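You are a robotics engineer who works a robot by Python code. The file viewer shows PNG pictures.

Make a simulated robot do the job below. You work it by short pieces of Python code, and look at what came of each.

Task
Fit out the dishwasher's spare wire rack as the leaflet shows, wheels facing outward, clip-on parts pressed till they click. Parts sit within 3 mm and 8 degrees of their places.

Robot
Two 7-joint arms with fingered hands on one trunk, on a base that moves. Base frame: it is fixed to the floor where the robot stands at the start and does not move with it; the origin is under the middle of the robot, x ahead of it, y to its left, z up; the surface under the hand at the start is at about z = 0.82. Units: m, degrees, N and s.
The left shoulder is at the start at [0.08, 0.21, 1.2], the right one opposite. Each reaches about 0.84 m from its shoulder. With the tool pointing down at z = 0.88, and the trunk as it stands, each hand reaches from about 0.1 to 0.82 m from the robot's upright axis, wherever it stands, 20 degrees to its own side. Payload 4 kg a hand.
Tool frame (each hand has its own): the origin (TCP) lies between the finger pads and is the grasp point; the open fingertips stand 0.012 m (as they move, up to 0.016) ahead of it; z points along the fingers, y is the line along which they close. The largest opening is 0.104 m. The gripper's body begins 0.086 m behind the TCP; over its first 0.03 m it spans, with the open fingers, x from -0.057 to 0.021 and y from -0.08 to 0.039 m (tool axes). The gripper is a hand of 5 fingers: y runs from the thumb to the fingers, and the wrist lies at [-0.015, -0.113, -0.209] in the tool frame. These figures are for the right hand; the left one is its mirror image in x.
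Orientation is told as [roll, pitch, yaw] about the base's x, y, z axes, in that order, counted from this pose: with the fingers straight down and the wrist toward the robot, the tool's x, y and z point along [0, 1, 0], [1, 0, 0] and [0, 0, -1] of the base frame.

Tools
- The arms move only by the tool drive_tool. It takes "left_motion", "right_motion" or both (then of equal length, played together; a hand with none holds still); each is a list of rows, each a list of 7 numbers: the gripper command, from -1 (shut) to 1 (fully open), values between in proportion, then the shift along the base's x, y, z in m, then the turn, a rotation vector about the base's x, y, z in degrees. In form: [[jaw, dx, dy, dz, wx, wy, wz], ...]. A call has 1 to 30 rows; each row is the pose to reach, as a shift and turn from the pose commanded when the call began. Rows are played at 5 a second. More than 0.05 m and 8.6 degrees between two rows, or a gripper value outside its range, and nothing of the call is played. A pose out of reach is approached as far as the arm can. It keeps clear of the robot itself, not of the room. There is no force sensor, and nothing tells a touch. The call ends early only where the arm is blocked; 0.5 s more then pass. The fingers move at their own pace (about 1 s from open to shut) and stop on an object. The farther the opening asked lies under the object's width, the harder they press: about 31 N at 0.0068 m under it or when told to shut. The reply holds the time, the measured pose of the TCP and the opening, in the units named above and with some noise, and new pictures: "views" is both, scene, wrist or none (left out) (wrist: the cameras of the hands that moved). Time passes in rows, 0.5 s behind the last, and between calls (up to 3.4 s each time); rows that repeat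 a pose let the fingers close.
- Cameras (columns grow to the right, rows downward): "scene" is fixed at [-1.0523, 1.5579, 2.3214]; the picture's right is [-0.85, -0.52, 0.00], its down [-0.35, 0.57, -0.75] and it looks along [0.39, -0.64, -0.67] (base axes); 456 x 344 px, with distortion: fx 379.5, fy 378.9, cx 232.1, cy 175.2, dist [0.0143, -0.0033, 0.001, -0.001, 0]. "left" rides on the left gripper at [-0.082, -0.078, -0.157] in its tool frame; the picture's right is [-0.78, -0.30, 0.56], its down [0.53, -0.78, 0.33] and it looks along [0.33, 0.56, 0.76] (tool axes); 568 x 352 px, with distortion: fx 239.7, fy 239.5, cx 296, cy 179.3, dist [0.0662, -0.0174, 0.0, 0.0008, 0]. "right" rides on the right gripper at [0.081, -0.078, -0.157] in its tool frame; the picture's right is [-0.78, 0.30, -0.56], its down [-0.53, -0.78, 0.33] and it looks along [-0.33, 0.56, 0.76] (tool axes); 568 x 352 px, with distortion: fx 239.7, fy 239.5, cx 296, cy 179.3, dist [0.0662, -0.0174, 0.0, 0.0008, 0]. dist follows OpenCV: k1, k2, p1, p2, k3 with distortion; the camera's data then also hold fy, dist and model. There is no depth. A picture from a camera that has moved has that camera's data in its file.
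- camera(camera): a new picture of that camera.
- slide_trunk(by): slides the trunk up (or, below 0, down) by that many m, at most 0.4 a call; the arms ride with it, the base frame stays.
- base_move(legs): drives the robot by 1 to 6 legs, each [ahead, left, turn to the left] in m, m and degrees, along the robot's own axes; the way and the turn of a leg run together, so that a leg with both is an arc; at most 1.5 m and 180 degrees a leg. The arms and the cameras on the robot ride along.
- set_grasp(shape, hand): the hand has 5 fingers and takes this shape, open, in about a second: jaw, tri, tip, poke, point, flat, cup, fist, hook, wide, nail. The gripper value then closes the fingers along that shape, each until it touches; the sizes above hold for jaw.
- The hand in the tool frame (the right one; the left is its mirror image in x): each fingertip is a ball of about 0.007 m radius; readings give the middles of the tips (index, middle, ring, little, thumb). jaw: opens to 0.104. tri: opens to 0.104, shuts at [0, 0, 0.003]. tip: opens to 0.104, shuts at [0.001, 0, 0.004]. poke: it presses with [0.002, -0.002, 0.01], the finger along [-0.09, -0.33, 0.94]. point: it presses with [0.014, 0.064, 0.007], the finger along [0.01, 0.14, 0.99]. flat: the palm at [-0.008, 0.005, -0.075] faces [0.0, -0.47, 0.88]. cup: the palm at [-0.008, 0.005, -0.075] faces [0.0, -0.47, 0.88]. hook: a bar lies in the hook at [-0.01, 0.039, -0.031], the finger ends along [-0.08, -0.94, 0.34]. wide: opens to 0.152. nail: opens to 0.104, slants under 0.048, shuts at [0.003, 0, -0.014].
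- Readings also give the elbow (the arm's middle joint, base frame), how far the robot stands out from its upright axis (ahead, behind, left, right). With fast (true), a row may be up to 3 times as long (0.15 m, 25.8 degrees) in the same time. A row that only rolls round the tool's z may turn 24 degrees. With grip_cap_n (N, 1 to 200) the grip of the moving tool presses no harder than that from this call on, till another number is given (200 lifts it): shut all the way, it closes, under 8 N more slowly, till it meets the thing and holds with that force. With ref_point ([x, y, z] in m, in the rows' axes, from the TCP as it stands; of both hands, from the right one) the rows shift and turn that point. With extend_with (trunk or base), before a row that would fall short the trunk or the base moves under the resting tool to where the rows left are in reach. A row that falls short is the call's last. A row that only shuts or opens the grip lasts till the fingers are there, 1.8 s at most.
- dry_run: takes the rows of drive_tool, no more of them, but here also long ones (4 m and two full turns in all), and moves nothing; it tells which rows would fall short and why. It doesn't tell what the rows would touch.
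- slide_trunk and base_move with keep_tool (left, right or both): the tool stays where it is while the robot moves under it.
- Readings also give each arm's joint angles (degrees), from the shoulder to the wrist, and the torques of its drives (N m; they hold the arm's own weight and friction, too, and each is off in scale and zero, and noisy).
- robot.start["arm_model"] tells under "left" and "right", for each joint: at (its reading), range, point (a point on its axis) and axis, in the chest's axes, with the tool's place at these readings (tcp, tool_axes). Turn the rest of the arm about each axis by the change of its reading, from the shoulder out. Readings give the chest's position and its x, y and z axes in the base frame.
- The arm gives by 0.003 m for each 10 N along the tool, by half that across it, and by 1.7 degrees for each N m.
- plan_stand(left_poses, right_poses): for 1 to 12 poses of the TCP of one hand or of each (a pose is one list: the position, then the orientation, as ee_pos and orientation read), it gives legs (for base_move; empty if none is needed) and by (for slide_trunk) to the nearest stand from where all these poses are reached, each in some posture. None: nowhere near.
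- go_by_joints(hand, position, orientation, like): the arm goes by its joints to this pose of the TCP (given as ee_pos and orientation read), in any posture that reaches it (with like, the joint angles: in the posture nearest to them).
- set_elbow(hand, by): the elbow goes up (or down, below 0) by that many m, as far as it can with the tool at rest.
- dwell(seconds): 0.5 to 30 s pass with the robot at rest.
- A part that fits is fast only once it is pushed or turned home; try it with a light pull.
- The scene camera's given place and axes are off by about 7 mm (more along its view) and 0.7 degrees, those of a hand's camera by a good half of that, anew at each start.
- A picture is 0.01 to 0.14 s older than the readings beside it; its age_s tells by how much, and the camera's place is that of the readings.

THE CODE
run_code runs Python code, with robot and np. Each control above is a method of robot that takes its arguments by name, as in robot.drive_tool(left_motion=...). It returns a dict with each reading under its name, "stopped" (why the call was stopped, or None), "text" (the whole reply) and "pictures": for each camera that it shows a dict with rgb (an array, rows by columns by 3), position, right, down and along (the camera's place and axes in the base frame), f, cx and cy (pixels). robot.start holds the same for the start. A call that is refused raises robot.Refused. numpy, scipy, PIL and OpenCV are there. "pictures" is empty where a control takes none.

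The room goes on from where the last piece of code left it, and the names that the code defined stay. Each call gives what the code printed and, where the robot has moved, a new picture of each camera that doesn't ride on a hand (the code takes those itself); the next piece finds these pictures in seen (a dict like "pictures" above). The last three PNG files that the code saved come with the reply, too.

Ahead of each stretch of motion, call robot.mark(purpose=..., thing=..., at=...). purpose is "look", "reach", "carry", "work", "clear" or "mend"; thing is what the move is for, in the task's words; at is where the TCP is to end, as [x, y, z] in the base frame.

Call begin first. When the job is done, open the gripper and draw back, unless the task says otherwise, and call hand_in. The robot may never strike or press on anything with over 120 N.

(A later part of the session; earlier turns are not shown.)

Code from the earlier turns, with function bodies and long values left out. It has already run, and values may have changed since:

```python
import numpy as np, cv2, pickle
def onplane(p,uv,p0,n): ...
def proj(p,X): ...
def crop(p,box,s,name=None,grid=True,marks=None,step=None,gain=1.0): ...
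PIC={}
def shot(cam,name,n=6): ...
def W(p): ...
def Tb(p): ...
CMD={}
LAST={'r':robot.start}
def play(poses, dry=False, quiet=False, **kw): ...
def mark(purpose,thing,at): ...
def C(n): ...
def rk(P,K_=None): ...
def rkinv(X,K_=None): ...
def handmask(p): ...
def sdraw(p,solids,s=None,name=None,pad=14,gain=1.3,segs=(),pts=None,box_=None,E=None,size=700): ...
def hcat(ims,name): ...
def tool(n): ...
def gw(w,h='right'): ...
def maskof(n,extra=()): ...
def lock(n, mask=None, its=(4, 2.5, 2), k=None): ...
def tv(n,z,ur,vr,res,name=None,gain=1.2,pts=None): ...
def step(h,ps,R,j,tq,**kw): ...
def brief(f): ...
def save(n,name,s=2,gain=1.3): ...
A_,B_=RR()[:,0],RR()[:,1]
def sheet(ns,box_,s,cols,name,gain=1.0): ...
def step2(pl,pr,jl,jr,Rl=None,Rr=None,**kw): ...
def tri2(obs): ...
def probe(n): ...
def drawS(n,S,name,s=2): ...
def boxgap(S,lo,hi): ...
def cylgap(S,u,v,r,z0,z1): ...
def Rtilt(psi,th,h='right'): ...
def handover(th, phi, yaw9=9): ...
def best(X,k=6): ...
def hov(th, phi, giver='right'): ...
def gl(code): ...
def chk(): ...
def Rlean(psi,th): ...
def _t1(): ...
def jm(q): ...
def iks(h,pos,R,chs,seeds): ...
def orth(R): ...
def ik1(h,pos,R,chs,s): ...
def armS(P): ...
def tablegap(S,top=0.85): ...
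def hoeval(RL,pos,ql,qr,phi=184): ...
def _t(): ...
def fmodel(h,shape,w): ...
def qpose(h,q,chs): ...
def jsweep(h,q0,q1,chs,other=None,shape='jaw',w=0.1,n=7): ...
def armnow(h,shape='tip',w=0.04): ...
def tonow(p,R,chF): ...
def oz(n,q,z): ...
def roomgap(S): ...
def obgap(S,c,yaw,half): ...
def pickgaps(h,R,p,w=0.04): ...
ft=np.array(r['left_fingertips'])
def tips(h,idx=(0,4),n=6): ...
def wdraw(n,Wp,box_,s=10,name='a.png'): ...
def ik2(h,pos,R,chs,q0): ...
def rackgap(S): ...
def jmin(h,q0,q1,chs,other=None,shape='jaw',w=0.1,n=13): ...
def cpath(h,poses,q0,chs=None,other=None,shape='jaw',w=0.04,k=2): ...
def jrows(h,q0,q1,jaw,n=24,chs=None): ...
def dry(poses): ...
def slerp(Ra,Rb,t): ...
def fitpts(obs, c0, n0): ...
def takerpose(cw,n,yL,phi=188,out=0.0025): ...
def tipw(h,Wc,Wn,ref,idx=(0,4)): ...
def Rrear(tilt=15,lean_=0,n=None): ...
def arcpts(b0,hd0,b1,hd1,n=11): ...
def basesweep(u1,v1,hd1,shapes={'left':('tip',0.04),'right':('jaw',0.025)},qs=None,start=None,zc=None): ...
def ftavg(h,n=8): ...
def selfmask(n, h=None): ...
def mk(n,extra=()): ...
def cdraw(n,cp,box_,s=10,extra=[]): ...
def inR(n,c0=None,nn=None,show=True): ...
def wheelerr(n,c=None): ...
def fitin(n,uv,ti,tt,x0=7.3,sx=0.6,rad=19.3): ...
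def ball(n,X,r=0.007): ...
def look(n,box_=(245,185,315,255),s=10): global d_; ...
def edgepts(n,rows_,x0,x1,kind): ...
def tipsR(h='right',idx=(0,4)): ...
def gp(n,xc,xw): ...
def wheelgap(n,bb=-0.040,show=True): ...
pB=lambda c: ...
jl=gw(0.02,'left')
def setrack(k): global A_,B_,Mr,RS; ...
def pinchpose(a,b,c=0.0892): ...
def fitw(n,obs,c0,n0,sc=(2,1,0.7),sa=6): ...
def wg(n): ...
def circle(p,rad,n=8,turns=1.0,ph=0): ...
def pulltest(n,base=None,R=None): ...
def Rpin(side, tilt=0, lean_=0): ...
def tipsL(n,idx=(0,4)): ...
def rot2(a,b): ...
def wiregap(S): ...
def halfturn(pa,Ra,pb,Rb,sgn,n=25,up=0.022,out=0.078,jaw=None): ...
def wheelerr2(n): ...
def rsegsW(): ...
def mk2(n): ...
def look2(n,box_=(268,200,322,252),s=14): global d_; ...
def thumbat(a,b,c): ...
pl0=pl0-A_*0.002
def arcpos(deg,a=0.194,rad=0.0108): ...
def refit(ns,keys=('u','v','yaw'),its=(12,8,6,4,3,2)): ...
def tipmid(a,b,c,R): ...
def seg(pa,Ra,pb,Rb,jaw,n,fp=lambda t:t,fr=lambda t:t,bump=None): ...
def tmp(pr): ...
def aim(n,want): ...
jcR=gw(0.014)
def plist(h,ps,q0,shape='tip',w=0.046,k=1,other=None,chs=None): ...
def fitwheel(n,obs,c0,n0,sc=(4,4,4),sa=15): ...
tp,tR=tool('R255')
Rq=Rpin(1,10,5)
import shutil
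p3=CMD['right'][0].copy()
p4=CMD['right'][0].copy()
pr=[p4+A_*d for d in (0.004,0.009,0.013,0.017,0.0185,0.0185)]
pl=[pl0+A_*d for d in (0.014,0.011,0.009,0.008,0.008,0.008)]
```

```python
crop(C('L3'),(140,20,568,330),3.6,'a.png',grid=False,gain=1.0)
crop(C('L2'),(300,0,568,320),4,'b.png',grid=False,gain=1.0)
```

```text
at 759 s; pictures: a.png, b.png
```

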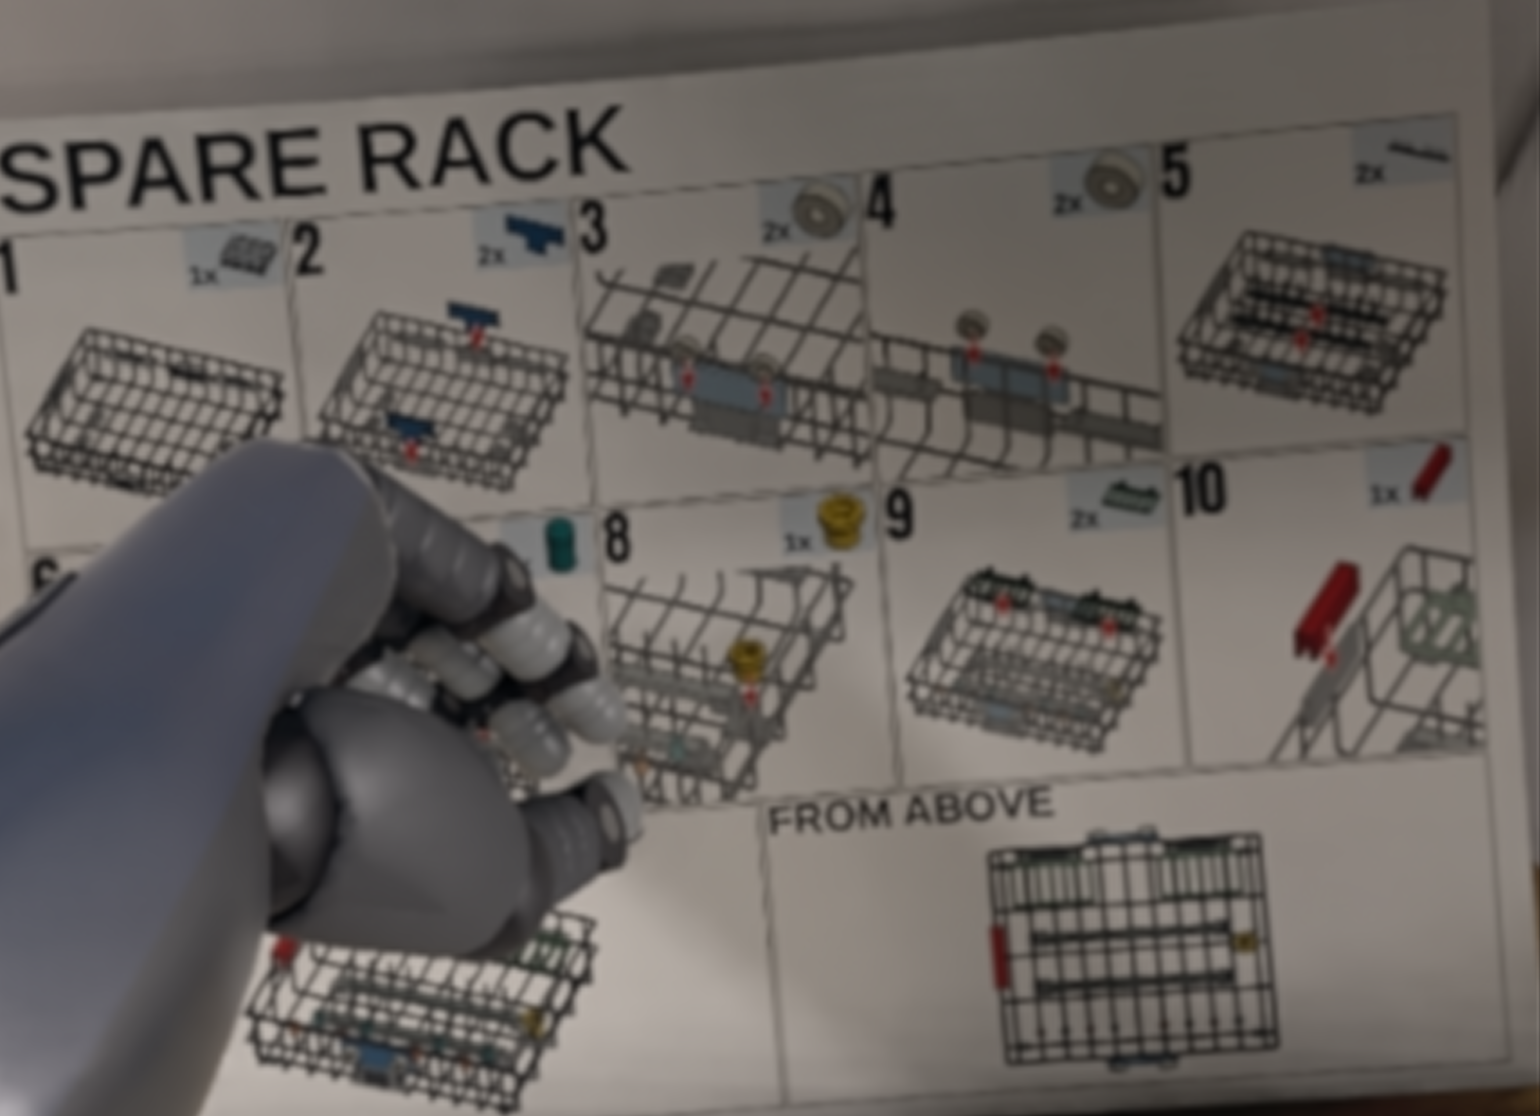

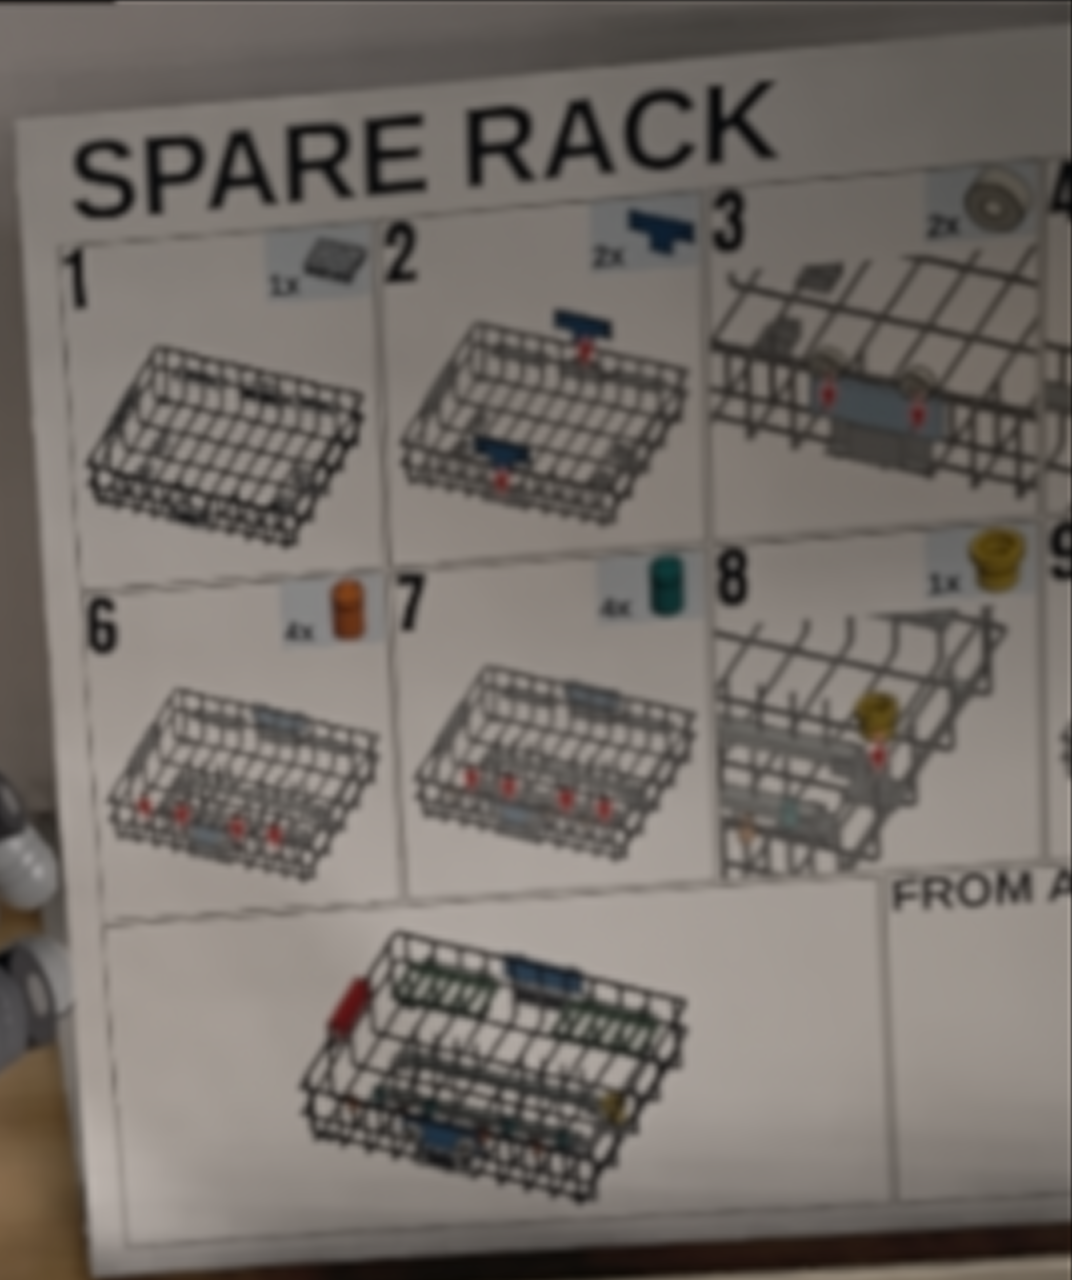

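```python
pm=rk([0.1985,0.0413,0.0898]); jo=gw(0.042)
Rc=Rpin(1,2,3)
js=gw(0.003)
pc=rk([0.1865+0.0022,0.0012,0.1188-0.0016+0.006])
ps=[(pm,Rq,jcR),(pm,Rq,gw(0.034)),(pm,Rq,jo),(pm+A_*0.004+[0,0,0.012],Rq,jo),(pm+A_*0.005+[0,0,0.030],Rq,jo)]
pa=ps[-1][0]
for t in (0.25,0.5,0.75,0.92,1,1):
    ps.append((pa+(pc-pa)*t+np.array([0,0,0.008*np.sin(np.pi*t)]),slerp(Rq,Rc,t),jo+(js-jo)*min(1,t*1.3)))
q=plist('right',ps,np.array(LAST['r']['right_joint angles']),w=0.02,k=2,other=armnow('left'))
mark('clear','rear left wheel', pa)
r=play({'right':ps[:5]},quiet=True)
mark('reach','rear wheel carrier', pc)
r=play({'right':ps[5:]})
tqR=r['right_joint torques']
shot('right','R263'); lock('R263',mk('R263'),its=(4,3,2,2)); tp,tR=tool('R263')
ft=np.array(r['right_fingertips'])
print([(rkinv(tp+tR@ft[i])*1000).round(1) for i in (0,4)])
save('R263','a.png')
```

```text
0 [199.  41.  90.] room 0.106 tab 0.078 rackH -0.010 wireH -5.900 rackA 0.045 oth 0.063 e 0.000 [  39.   59.    7.   40.   41. -101.  -81.]
2 [199.  41.  90.] room 0.106 tab 0.078 rackH -0.010 wireH -5.900 rackA 0.045 oth 0.063 e 0.000 [  39.   59.    7.   40.   41. -101.  -81.]
4 [204.  41. 120.] room 0.076 tab 0.108 rackH -0.005 wireH 5.100 rackA 0.058 oth 0.067 e 0.000 [  39.   62.    7.   40.   42. -103.  -79.]
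6 [196.  21. 129.] room 0.055 tab 0.119 rackH 0.004 wireH 11.300 rackA 0.055 oth 0.068 e 0.000 [  40.   61.    6.   46.   40. -107.  -77.]
8 [190.   4. 125.] room 0.052 tab 0.115 rackH 0.000 wireH 5.800 rackA 0.048 oth 0.067 e 0.000 [  41.   59.    4.   50.   38. -109.  -78.]
10 [189.   1. 123.] room 0.052 tab 0.113 rackH -0.002 wireH 3.600 rackA 0.046 oth 0.067 e 0.000 [  41.   59.    4.   50.   38. -109.  -78.]
t 762.7 stopped None base [0.0609, 0.3111, 64.5] chest [0.0673, 0.3129, 1.2037]
  right uvz [0.8584 0.3186 0.9451] ori [ 3.2 -2.1 93.9] err [-0.1 -0.8  1.5] [0.1 0.2 0.3] w 0.0057 elb [0.615 0.198 1.031] 
    q [41.2, 58.8, 4.3, 51.4, 37.9, -110.1, -77.6] tq [0.4, 17.52, -0.13, 3.64, 0.79, -0.02, 0.19]
Traceback (most recent call last):
  File "code463", line 15, in <module>
    shot('right','R263'); lock('R263',mk('R263'),its=(4,3,2,2)); tp,tR=tool('R263')
                                      ~~^^^^^^^^
  File "code365", line 6, in mk
    m=maskof(n,extra).copy()
      ~~~~~~^^^^^^^^^
  File "code48", line 3, in maskof
    p=C(n);m=handmask(p)
TypeError: 'numpy.ndarray' object is not callable
at 763 s; pictures: scene
```

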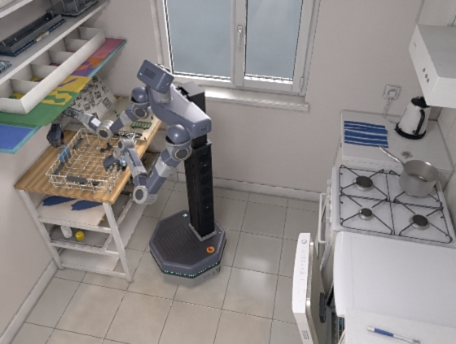

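```python
print(type(C),type(handmask)); brief(chk); brief(maskof); brief(C) if callable(C) else None
```

```text
<class 'function'> <class 'function'>
chk : _SAFE items|self call0 get_iter k v swap build_li swap get_iter for_iter unpack_s =>k, v; globals call0 k [] v is_op pop_jump jump_bac isinstance v types FunctionType call2 to_bool pop_jump isinstance globals call0 k [] types FunctionType call2 to_bool pop_jump jump_bac k list_app jump_bac =>bad; =>k; =>v; bad get_iter for_iter =>k; _SAFE k [] globals call0 k =>; jump_bac bad to_bool pop_jump print 'restored' bad call2 return_c return_c swap swap =>v; =>k; reraise

maskof : C n call1 =>p; handmask p call1 =>m; extra get_iter for_iter =>S; proj p, S call2 =>uv, uv; uv None None build_sl 0 build_tu [] -5000 > [] =>uv; len uv call1 2 bool(>) pop_jump jump_bac np zeros_like|self m call1 =>mm; cv2 fillConvexPoly|self mm cv2 convexHull|self uv astype|self np int32 call1 call1 1 call3 m cv2 dilate|self mm np ones|self (9, 9) np uint8 call2 call2 |= =>m; jump_bac m RET

C : isinstance n str call2 to_bool pop_jump PIC n [] jump_for n =>p; adj p MOUNT p 'cam' [] [] isinstance n str call2 to_bool pop_jump DP get|self n call1 call3 RET None call3 RET
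at 763 s; pictures: none, as the robot has not moved
```

```python
pcar=pc.copy(); Rcar=Rc.copy(); jshut=js
chk()
brief(handmask)
try:
    lock('R263',mk('R263'),its=(4,3,2,2)); tp,tR=tool('R263')
    ft_=np.array(r['right_fingertips'])
    print([(rkinv(tp+tR@ft_[i])*1000).round(1) for i in (0,4)])
    save('R263','a.png')
except Exception as ex:
    import traceback; traceback.print_exc()
```

```text
restored ['Rc']
handmask : np zeros|self (352, 568) np uint8 call2 =>m; np array|self build_li ((0, 255), (45, 252), (15 list_ext call1 =>poly; p 'cam' [] 'right' bool(==) pop_jump np c_ 592 poly None None build_sl 0 build_tu [] - poly None None build_sl 1 build_tu [] build_tu [] =>poly; 568 poly, poly None None build_sl 0 build_tu [] 568 > 0 build_tu =>; p 'cam' [] 'scene' bool(!=) pop_jump cv2 fillPoly|self m, poly astype|self np int32 call1 build_li 1 call3 m RET

lock R263 472 med 0.16 [ 0.3 -1.7 -0.3] [-0.29  0.11  0.38]
[array([185.6,   8.9, 122.9]), array([187.3,  -8.6, 122.2])]
at 763 s; pictures: a.png
```

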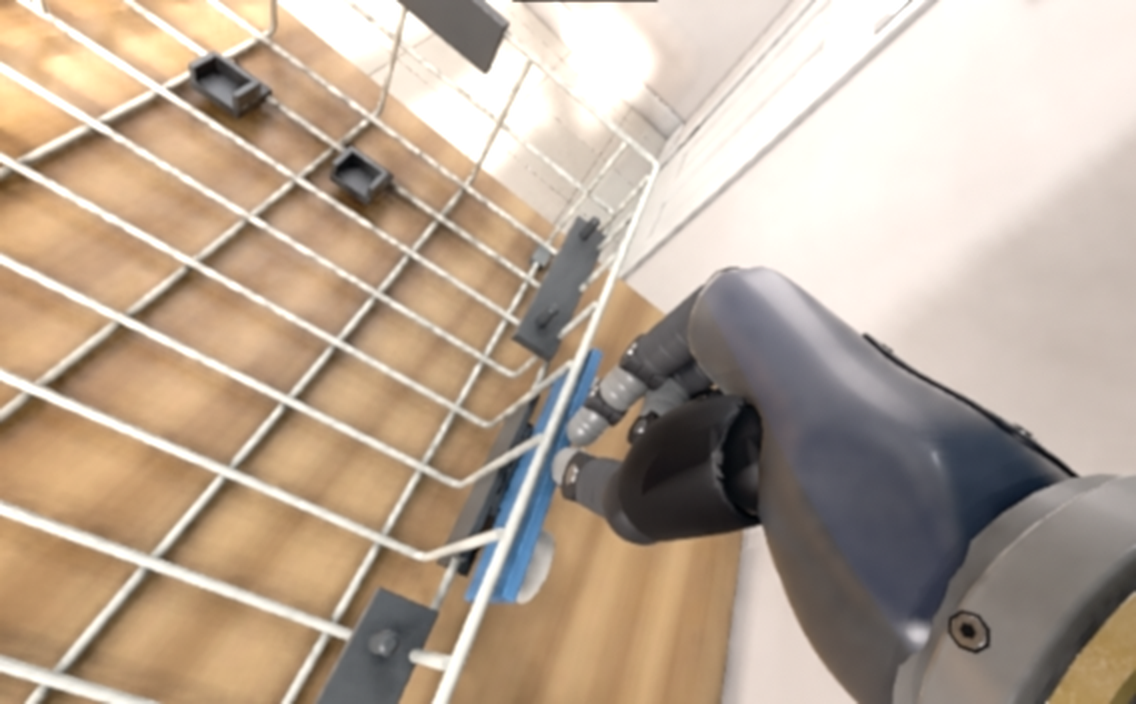

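```python
mark('work','press rear wheel carrier home', pcar-[0,0,0.012])
dz=np.array([0,0,1.0])
r=step('right',[pcar-dz*d for d in (0.004,0.008,0.011,0.012)],Rcar,jshut,tqR)
print(np.array(r['right_fingertips'])[[0,4]])
shot('right','R264')
hcat([crop(C(n),(235,165,325,305),6,None,gain=1.3,grid=False) for n in ('R263','R264')],'a.png')
```

```text
cmd [188.7   1.2 111.2] act [187.5   0.9 121.6] F [-0.4 -1.1 14.7] w 0.004 0.023 None
[[ 0.0009  0.0075  0.0045]
 [ 0.0002 -0.009   0.0023]]
at 764 s; pictures: scene, a.png
```

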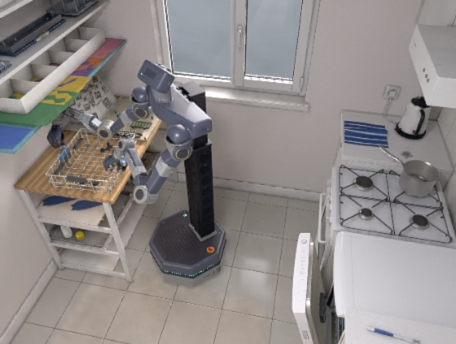

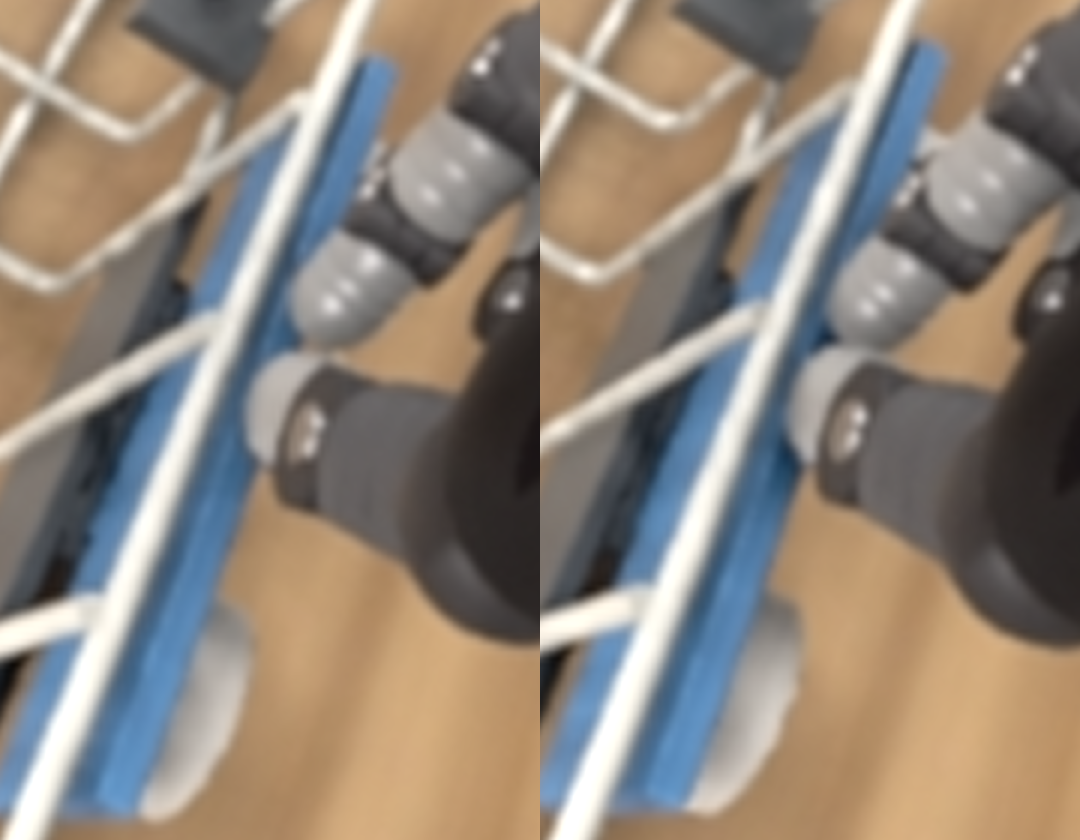

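```python
r=step('right',[pcar-dz*d for d in (0.016,0.019,0.020)],Rcar,jshut,tqR)
shot('right','R265')
r=step('right',[pcar-dz*0.014,pcar-dz*0.009,pcar-dz*0.008+A_*0.002,pcar-dz*0.008+A_*0.004],Rcar,jshut,tqR)
shot('right','R266')
hcat([crop(C(n),(235,165,325,305),6,None,gain=1.3,grid=False) for n in ('R265','R266')],'a.png')
```

```text
cmd [188.7   1.2 103.2] act [187.7   0.8 121.8] F [-0.2 -1.3 27.2] w 0.0055 0.023 None
cmd [192.7   1.2 115.2] act [190.7   3.2 120.8] F [-1.2  1.   8. ] w 0.0026 0.023 None
at 766 s; pictures: scene, a.png
```

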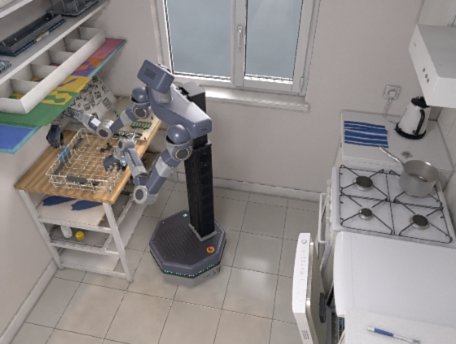

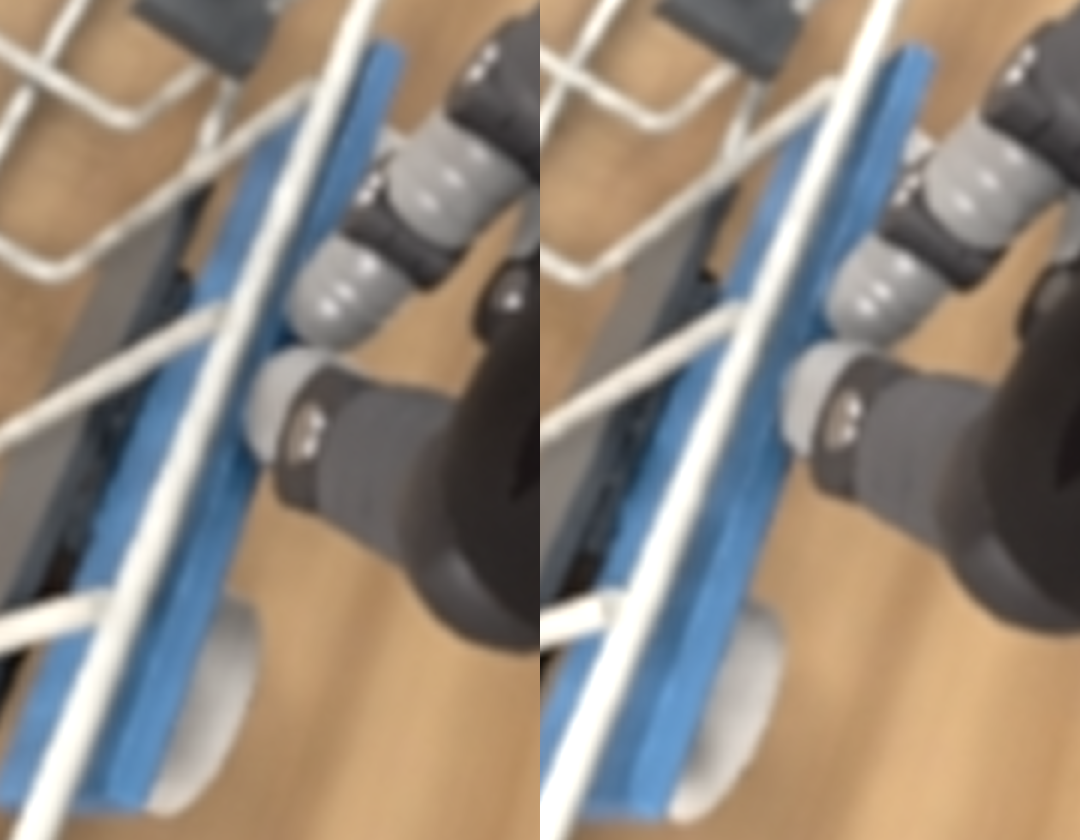

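```python
for u in (0.54,0.68,0.82):
    print(u,[(float(d),n,q) for d,n,q in best(W([u,-0.035,0.85]),14)])
print(len(PIC)); brief(tv); brief(sheet); brief(sdraw)
```

```text
0.54 [(0.174, 'R26', [159, 216]), (0.176, 'R25', [157, 215]), (0.195, 'R27', [159, 217]), (0.227, 'R24', [147, 225]), (0.293, 'L9', [56, 320]), (0.319, 'R28', [146, 268]), (0.319, 'R29', [146, 268]), (0.357, 'R178', [113, 309]), (0.357, 'R179', [113, 309]), (0.361, 'R118', [369, 316]), (0.361, 'R119', [369, 316]), (0.361, 'R120', [369, 315]), (0.361, 'R121', [369, 315]), (0.361, 'R122', [369, 315])]
0.68 [(0.226, 'R26', [322, 149]), (0.227, 'R25', [320, 149]), (0.243, 'L9', [74, 143]), (0.243, 'R27', [310, 155]), (0.249, 'L10', [13, 123]), (0.25, 'L11', [16, 125]), (0.26, 'R24', [292, 166]), (0.262, 'R33', [53, 61]), (0.264, 'R30', [55, 64]), (0.316, 'R142', [265, 298]), (0.325, 'R44', [77, 72]), (0.337, 'R47', [192, 268]), (0.34, 'L47', [552, 158]), (0.373, 'R23', [230, 244])]
0.82 [(0.333, 'R26', [405, 114]), (0.334, 'R25', [403, 114]), (0.343, 'R142', [275, 187]), (0.345, 'R27', [391, 121]), (0.351, 'R24', [375, 133]), (0.399, 'L47', [461, 73]), (0.404, 'R44', [193, 59]), (0.446, 'R23', [269, 180]), (0.448, 'L163', [278, 228]), (0.457, 'L5', [212, 174]), (0.457, 'L6', [212, 173]), (0.457, 'L7', [212, 173]), (0.457, 'L8', [212, 173]), (0.457, 'R47', [216, 219])]
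488
tv : warp C n call1 W ur 1 [] vr 1 [] z build_li call1 V unary_ne U unary_ne vr 1 [] vr 0 [] - ur 1 [] ur 0 [] - res call7 =>a; Image fromarray|self np clip|self a, gain * 0 255 call3 astype|self np uint8 call1 call1 =>im; ImageDraw Draw|self im call1 =>d; np arange|self np ceil|self vr 0 [] 0.02 / call1 np floor|self vr 1 [] 0.02 / call1 1 + call2 0.02 * get_iter for_iter =>v; vr 1 [] v - res / =>X, d; text|self X 2 + 2 build_tu '%.0f' v 1000.0 * % (255, 255, 0) ('fill',) call3 np arange|self np ceil|self ur 0 [] 0.02 / call1 np floor|self ur 1 [] 0.02 / call1 1 + call2 0.02 * get_iter for_iter =>u, ur; 1 [] u - res / =>Y, d; ellipse|self X 1 - Y 1 - X 1 + Y 1 + build_li (255, 0, 255) ('fill',) call2 jump_bac jump_bac np arange|self np ceil|self ur 0 [] 0.02 / call1 np floor|self ur 1 [] 0.02 / call1 1 + call2 0.02 * get_iter for_iter =>u, d; text|self 2 ur 1 [] u - res / 5 - build_tu '%.0f' u 1000.0 * % (255, 255, 0) ('fill',) call3 jump_bac pts pop_jump np array|self pts call1 reshape|self -1 3 call2 T @ get_iter for_iter =>q, vr; 1 [] q 1 [] - res / =>X, ur; 1 [] q 0 [] - res / =>Y, d; ellipse|self X 2 - Y 2 - X 2 + Y 2 + build_li (255, 0, 0) ('outline',) call2 jump_bac name to_bool pop_jump im save|self name call1 im RET

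sheet : box_ 2 [] box_ 0 [] - s * box_ 3 [] box_ 1 [] - s * =>h, w; int w call1 int h call1 =>h, w; Image new|self 'RGB' w, cols * h len ns call1 cols + 1 - cols // * build_tu call2 =>im; enumerate ns call1 get_iter for_iter unpack_s =>i, n; Image fromarray|self np clip|self PIC n [] 'rgb' [] gain * 0 255 call3 astype|self np uint8 call1 call1 crop|self box_ call1 resize|self w, h build_tu Image LANCZOS call2 =>a; ImageDraw Draw a call1 text|self (2, 2) n (255, 0, 0) ('fill',) call3 im paste|self a, i cols % w * i, cols // h * build_tu call2 jump_bac im save|self name call1 return_c

sdraw : proj p np concatenate|self solids call1 call2 =>uv, uv; uv None None build_sl 0 build_tu [] -5000 > [] =>uv; box_ copy to_bool pop_jump int max 0 uv None None build_sl 0 build_tu [] min|self call0 pad - call2 call1 int max 0 uv None None build_sl 1 build_tu [] min|self call0 pad - call2 call1 int min 568 uv None None build_sl 0 build_tu [] max|self call0 pad + call2 call1 int min 352 uv None None build_sl 1 build_tu [] max|self call0 pad + call2 call1 build_tu =>b; s copy to_bool pop_jump size max b 2 [] b 0 [] - b 3 [] b 1 [] - call2 / =>s; draw p, b s, segs None gain True (0, 255, 0) pts call9 =>im; ImageDraw Draw|self im call1 =>d; silpts p, solids 6 s / call3 None None build_sl 4 6 build_sl build_tu [] get_iter for_iter =>q; q, b None 2 binary_s - 0.5 + s * unpack_s =>x; =>y; d ellipse|self x 0.7 - y 0.7 - x 0.7 + y 0.7 + build_li (255, 0, 0) ('fill',) call2 jump_bac name to_bool pop_jump im save|self name call1 im RET
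at 766 s; pictures: none, as the robot has not moved
```

```python
crop(C('R25'),(90,60,450,290),4,'a.png',grid=False,gain=1.3)
crop(C('R142'),(200,150,350,352),6,'b.png',grid=False,gain=1.3)
crop(C('L163'),(200,170,420,352),6,'c.png',grid=False,gain=1.3)
```

```text
at 766 s; pictures: a.png, b.png, c.png
```

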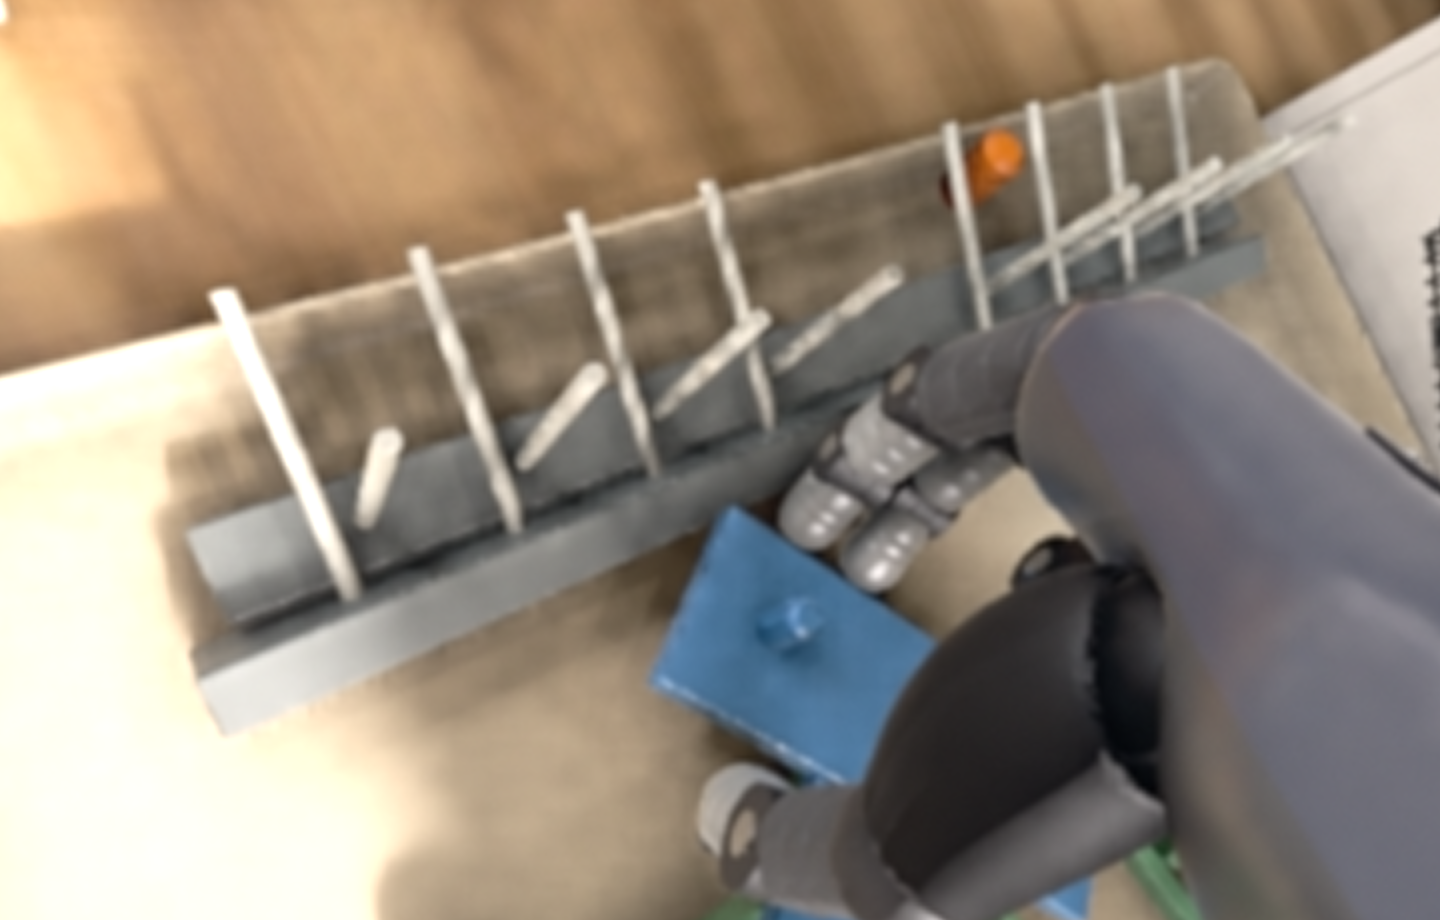

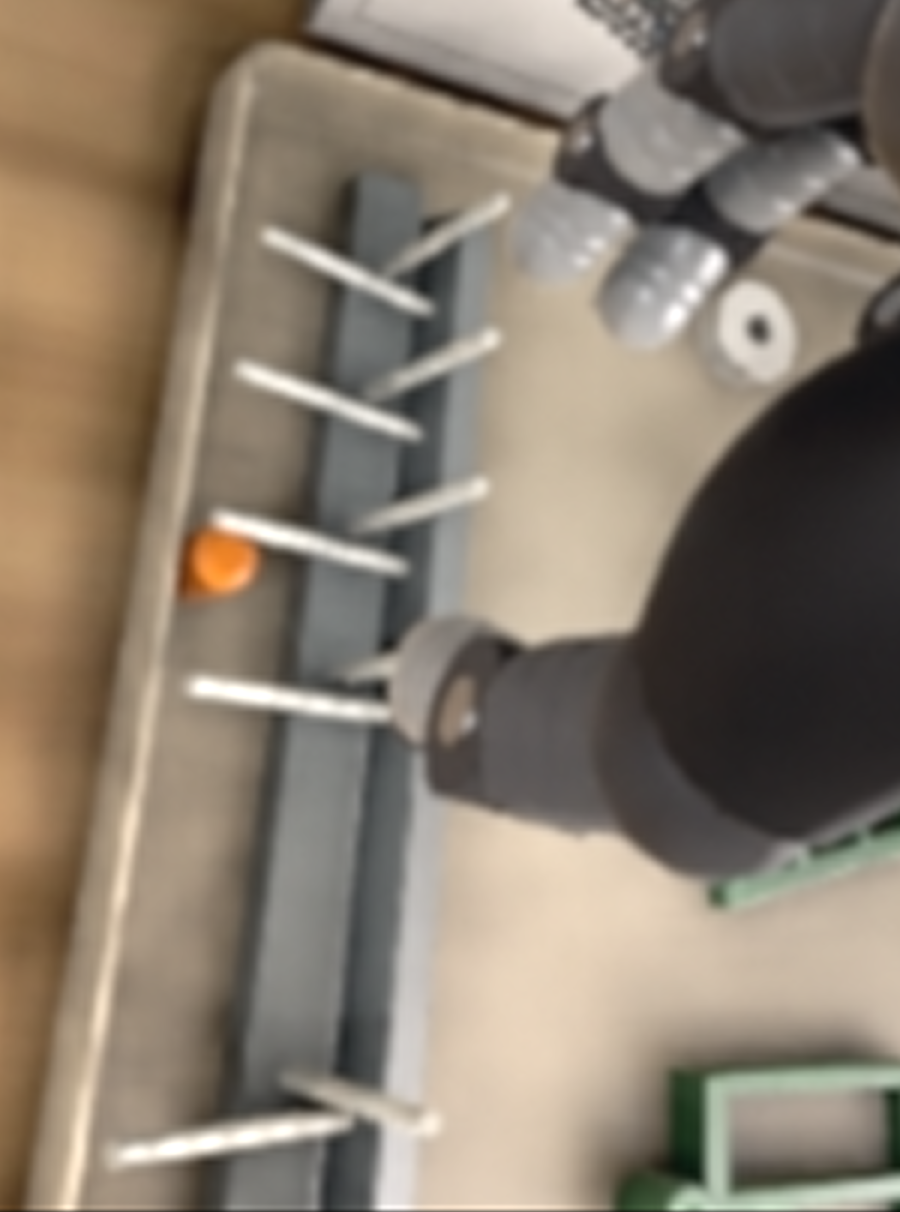

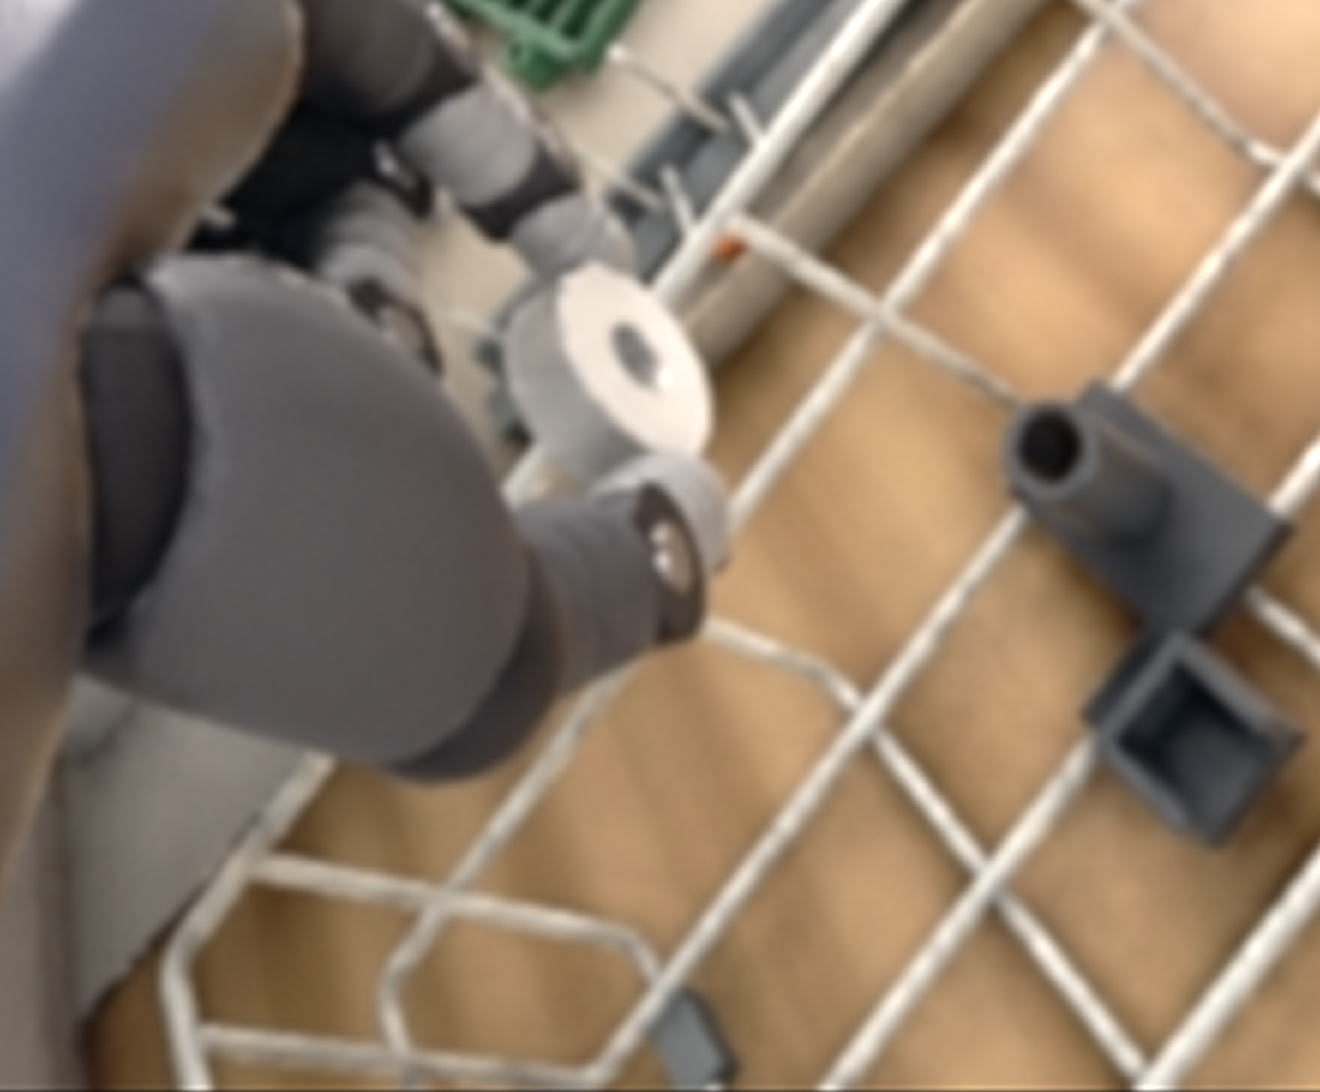

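```python
hcat([crop(C('R255'),(0,0,70,45),9,None,gain=2.2,grid=False),crop(C('R255'),(85,50,155,100),9,None,gain=2.2,grid=False)],'a.png')
hcat([crop(C('R263'),(85,15,145,65),10,None,gain=2.2,grid=False),crop(C('R263'),(155,62,205,112),10,None,gain=2.2,grid=False)],'b.png')
hcat([crop(C('L163'),(360,225,425,320),10,None,gain=2.0,grid=False),crop(C('L164'),(300,150,568,352),4,None,gain=1.5,grid=False)],'c.png')
```

```text
at 766 s; pictures: a.png, b.png, c.png
```

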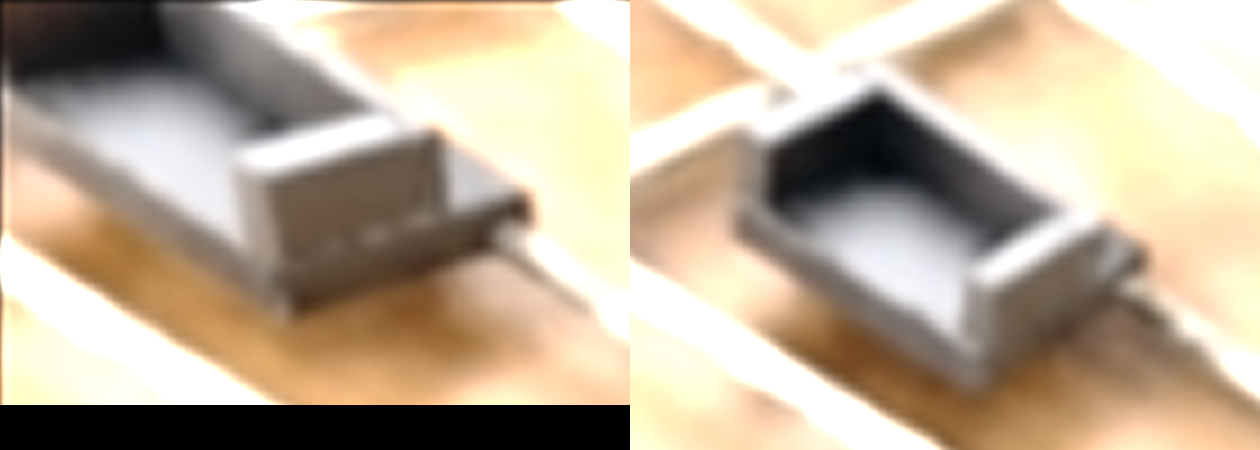

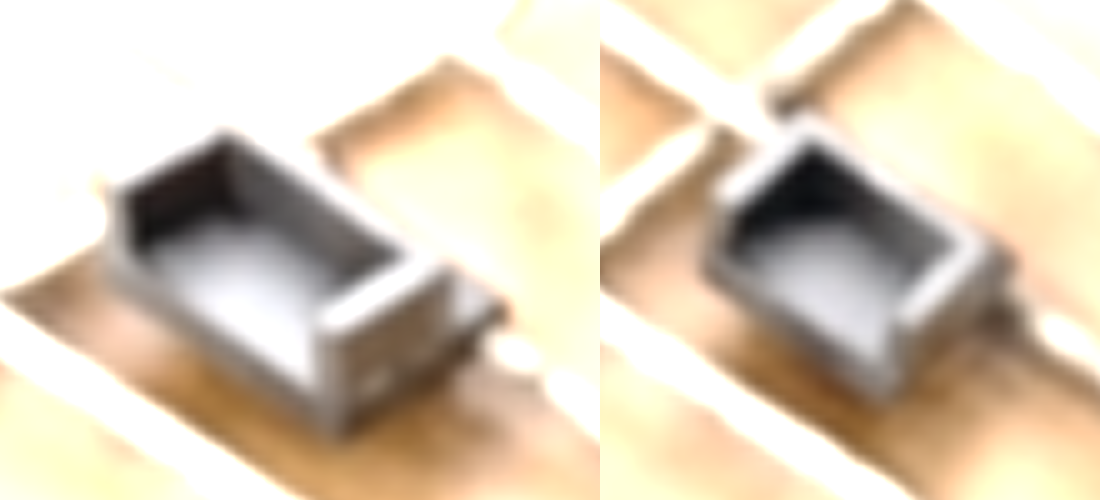

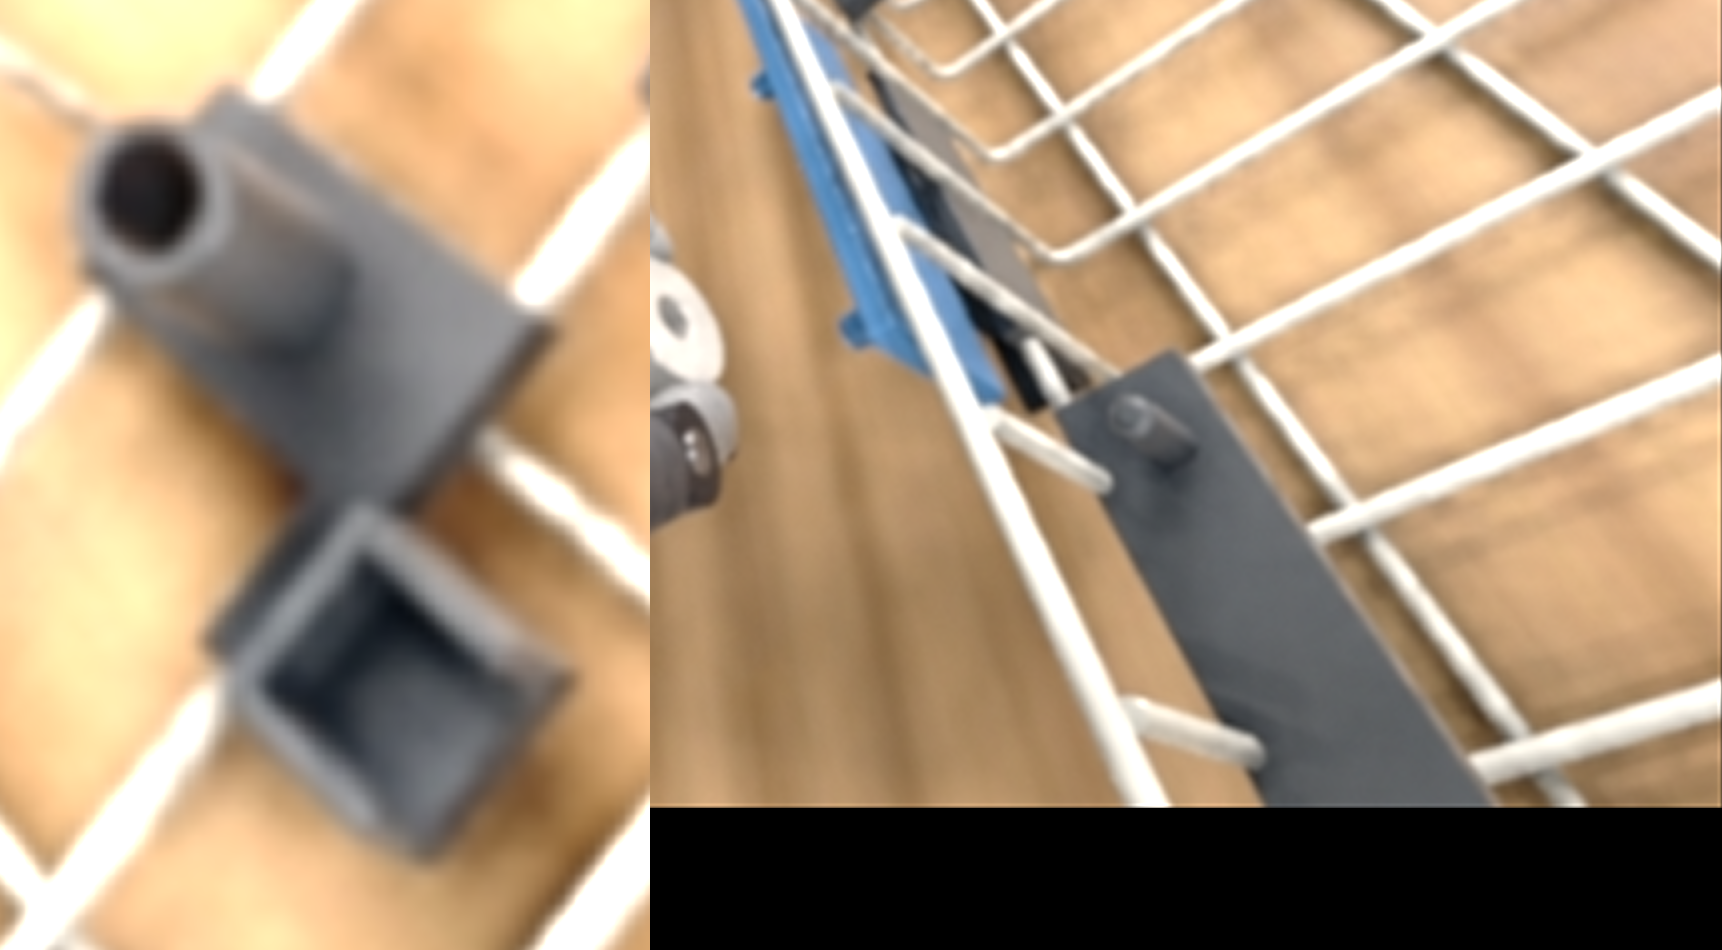

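```python
brief(tri2); brief(Tb); brief(oz)
def px(o,s,p): return (o[0]+p[0]/s-0.5,o[1]+p[1]/s-0.5)
def tri(obs):
    A=np.zeros((3,3)); b=np.zeros(3); rays=[]
    for n,q in obs:
        p=C(n); X1=onplane(p,q,p['position']+p['along'],p['along']); d=np.ravel(X1)-p['position']; d/=np.linalg.norm(d)
        M=np.eye(3)-np.outer(d,d); A+=M; b+=M@p['position']
    X_=np.linalg.solve(A,b)
    return X_,[float(np.linalg.norm(np.ravel(proj(C(n),X_))-q).round(1)) for n,q in obs]
a25=lambda *p:('R25',px((90,60),4,p)); a142=lambda *p:('R142',px((200,150),6,p))
F={'A t8 tip':[a25(1352,120),a142(505,200)],'A t7 tip':[a25(1292,140),a142(497,335)],'A t6 tip':[a25(1218,161),a142(485,485)],'A t4 tip':[a25(900,271),a142(435,1122)],
'A t4 base':[a25(777,368),a142(283,1078)],'A t5 base':[a25(992,288),a142(340,677)],
'B t8 tip':[a25(1175,68),a142(263,233)],'B t7 tip':[a25(1108,84),a142(237,367)],'B t6 tip':[a25(1033,103),a142(213,517)],'B t5 tip':[a25(950,124),a142(188,686)],'B t4 tip':[a25(706,182),a142(108,1156)],
'B t8 base':[a25(1192,255),a142(432,310)],'B t7 base':[a25(1130,278),a142(422,435)],'B t6 base':[a25(1062,303),a142(408,570)],'B t4 base':[a25(768,428),a142(352,1120)],
'B far top':[a25(1260,238),a142(462,222)],'B far bot':[a25(1265,270),a142(488,225)]}
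for k,o in F.items():
    X_,e=tri(o); print(k,(Tb(X_)*1000).round(1),e)
```

```text
tri2 : obs get_iter n uv swap build_li swap get_iter for_iter unpack_s =>n, uv; C n call1 'position' [] ray C n call1 np array|self uv call1 call2 build_tu list_app jump_bac =>rs; =>n; =>uv; inter rs call1 =>X; X, obs get_iter n uv swap build_li swap get_iter for_iter unpack_s =>n, uv; np round|self proj C n call1 X call2 np array|self uv call1 - 2 call2 list_app jump_bac swap =>uv; =>n; build_tu RET swap swap =>uv; =>n; reraise swap swap =>uv; =>n; reraise

Tb : np array|self p float call2 T @ RET

oz : Tb np ravel|self onz C n call1 q, z call3 call1 call1 RET

A t8 tip [809.2 -25.  890.8] [0.0, 0.0]
A t7 tip [779.2 -24.9 891.7] [0.1, 0.0]
A t6 tip [748.9 -24.  892. ] [0.5, 0.4]
A t4 tip [649.2 -23.7 892.2] [0.0, 0.0]
A t4 base [649.5 -22.8 837.8] [1.3, 1.2]
A t5 base [718.5 -23.8 840.2] [0.8, 0.7]
B t8 tip [802.1  13.5 858. ] [0.4, 0.4]
B t7 tip [772.9  14.3 857.2] [0.6, 0.6]
B t6 tip [742.9  14.5 856.8] [0.6, 0.5]
B t5 tip [712.3  14.3 857.2] [0.6, 0.6]
B t4 tip [642.3  15.  856.5] [0.6, 0.6]
B t8 base [801.8 -36.8 838.7] [0.2, 0.2]
B t7 base [771.  -36.3 839.7] [0.6, 0.5]
B t6 base [740.8 -35.6 840.5] [0.6, 0.5]
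B t4 base [641.6 -36.  838.5] [0.6, 0.5]
B far top [823.6 -40.1 845.8] [0.6, 0.5]
B far bot [827.1 -49.9 840.9] [0.4, 0.3]
at 766 s; pictures: none, as the robot has not moved
```

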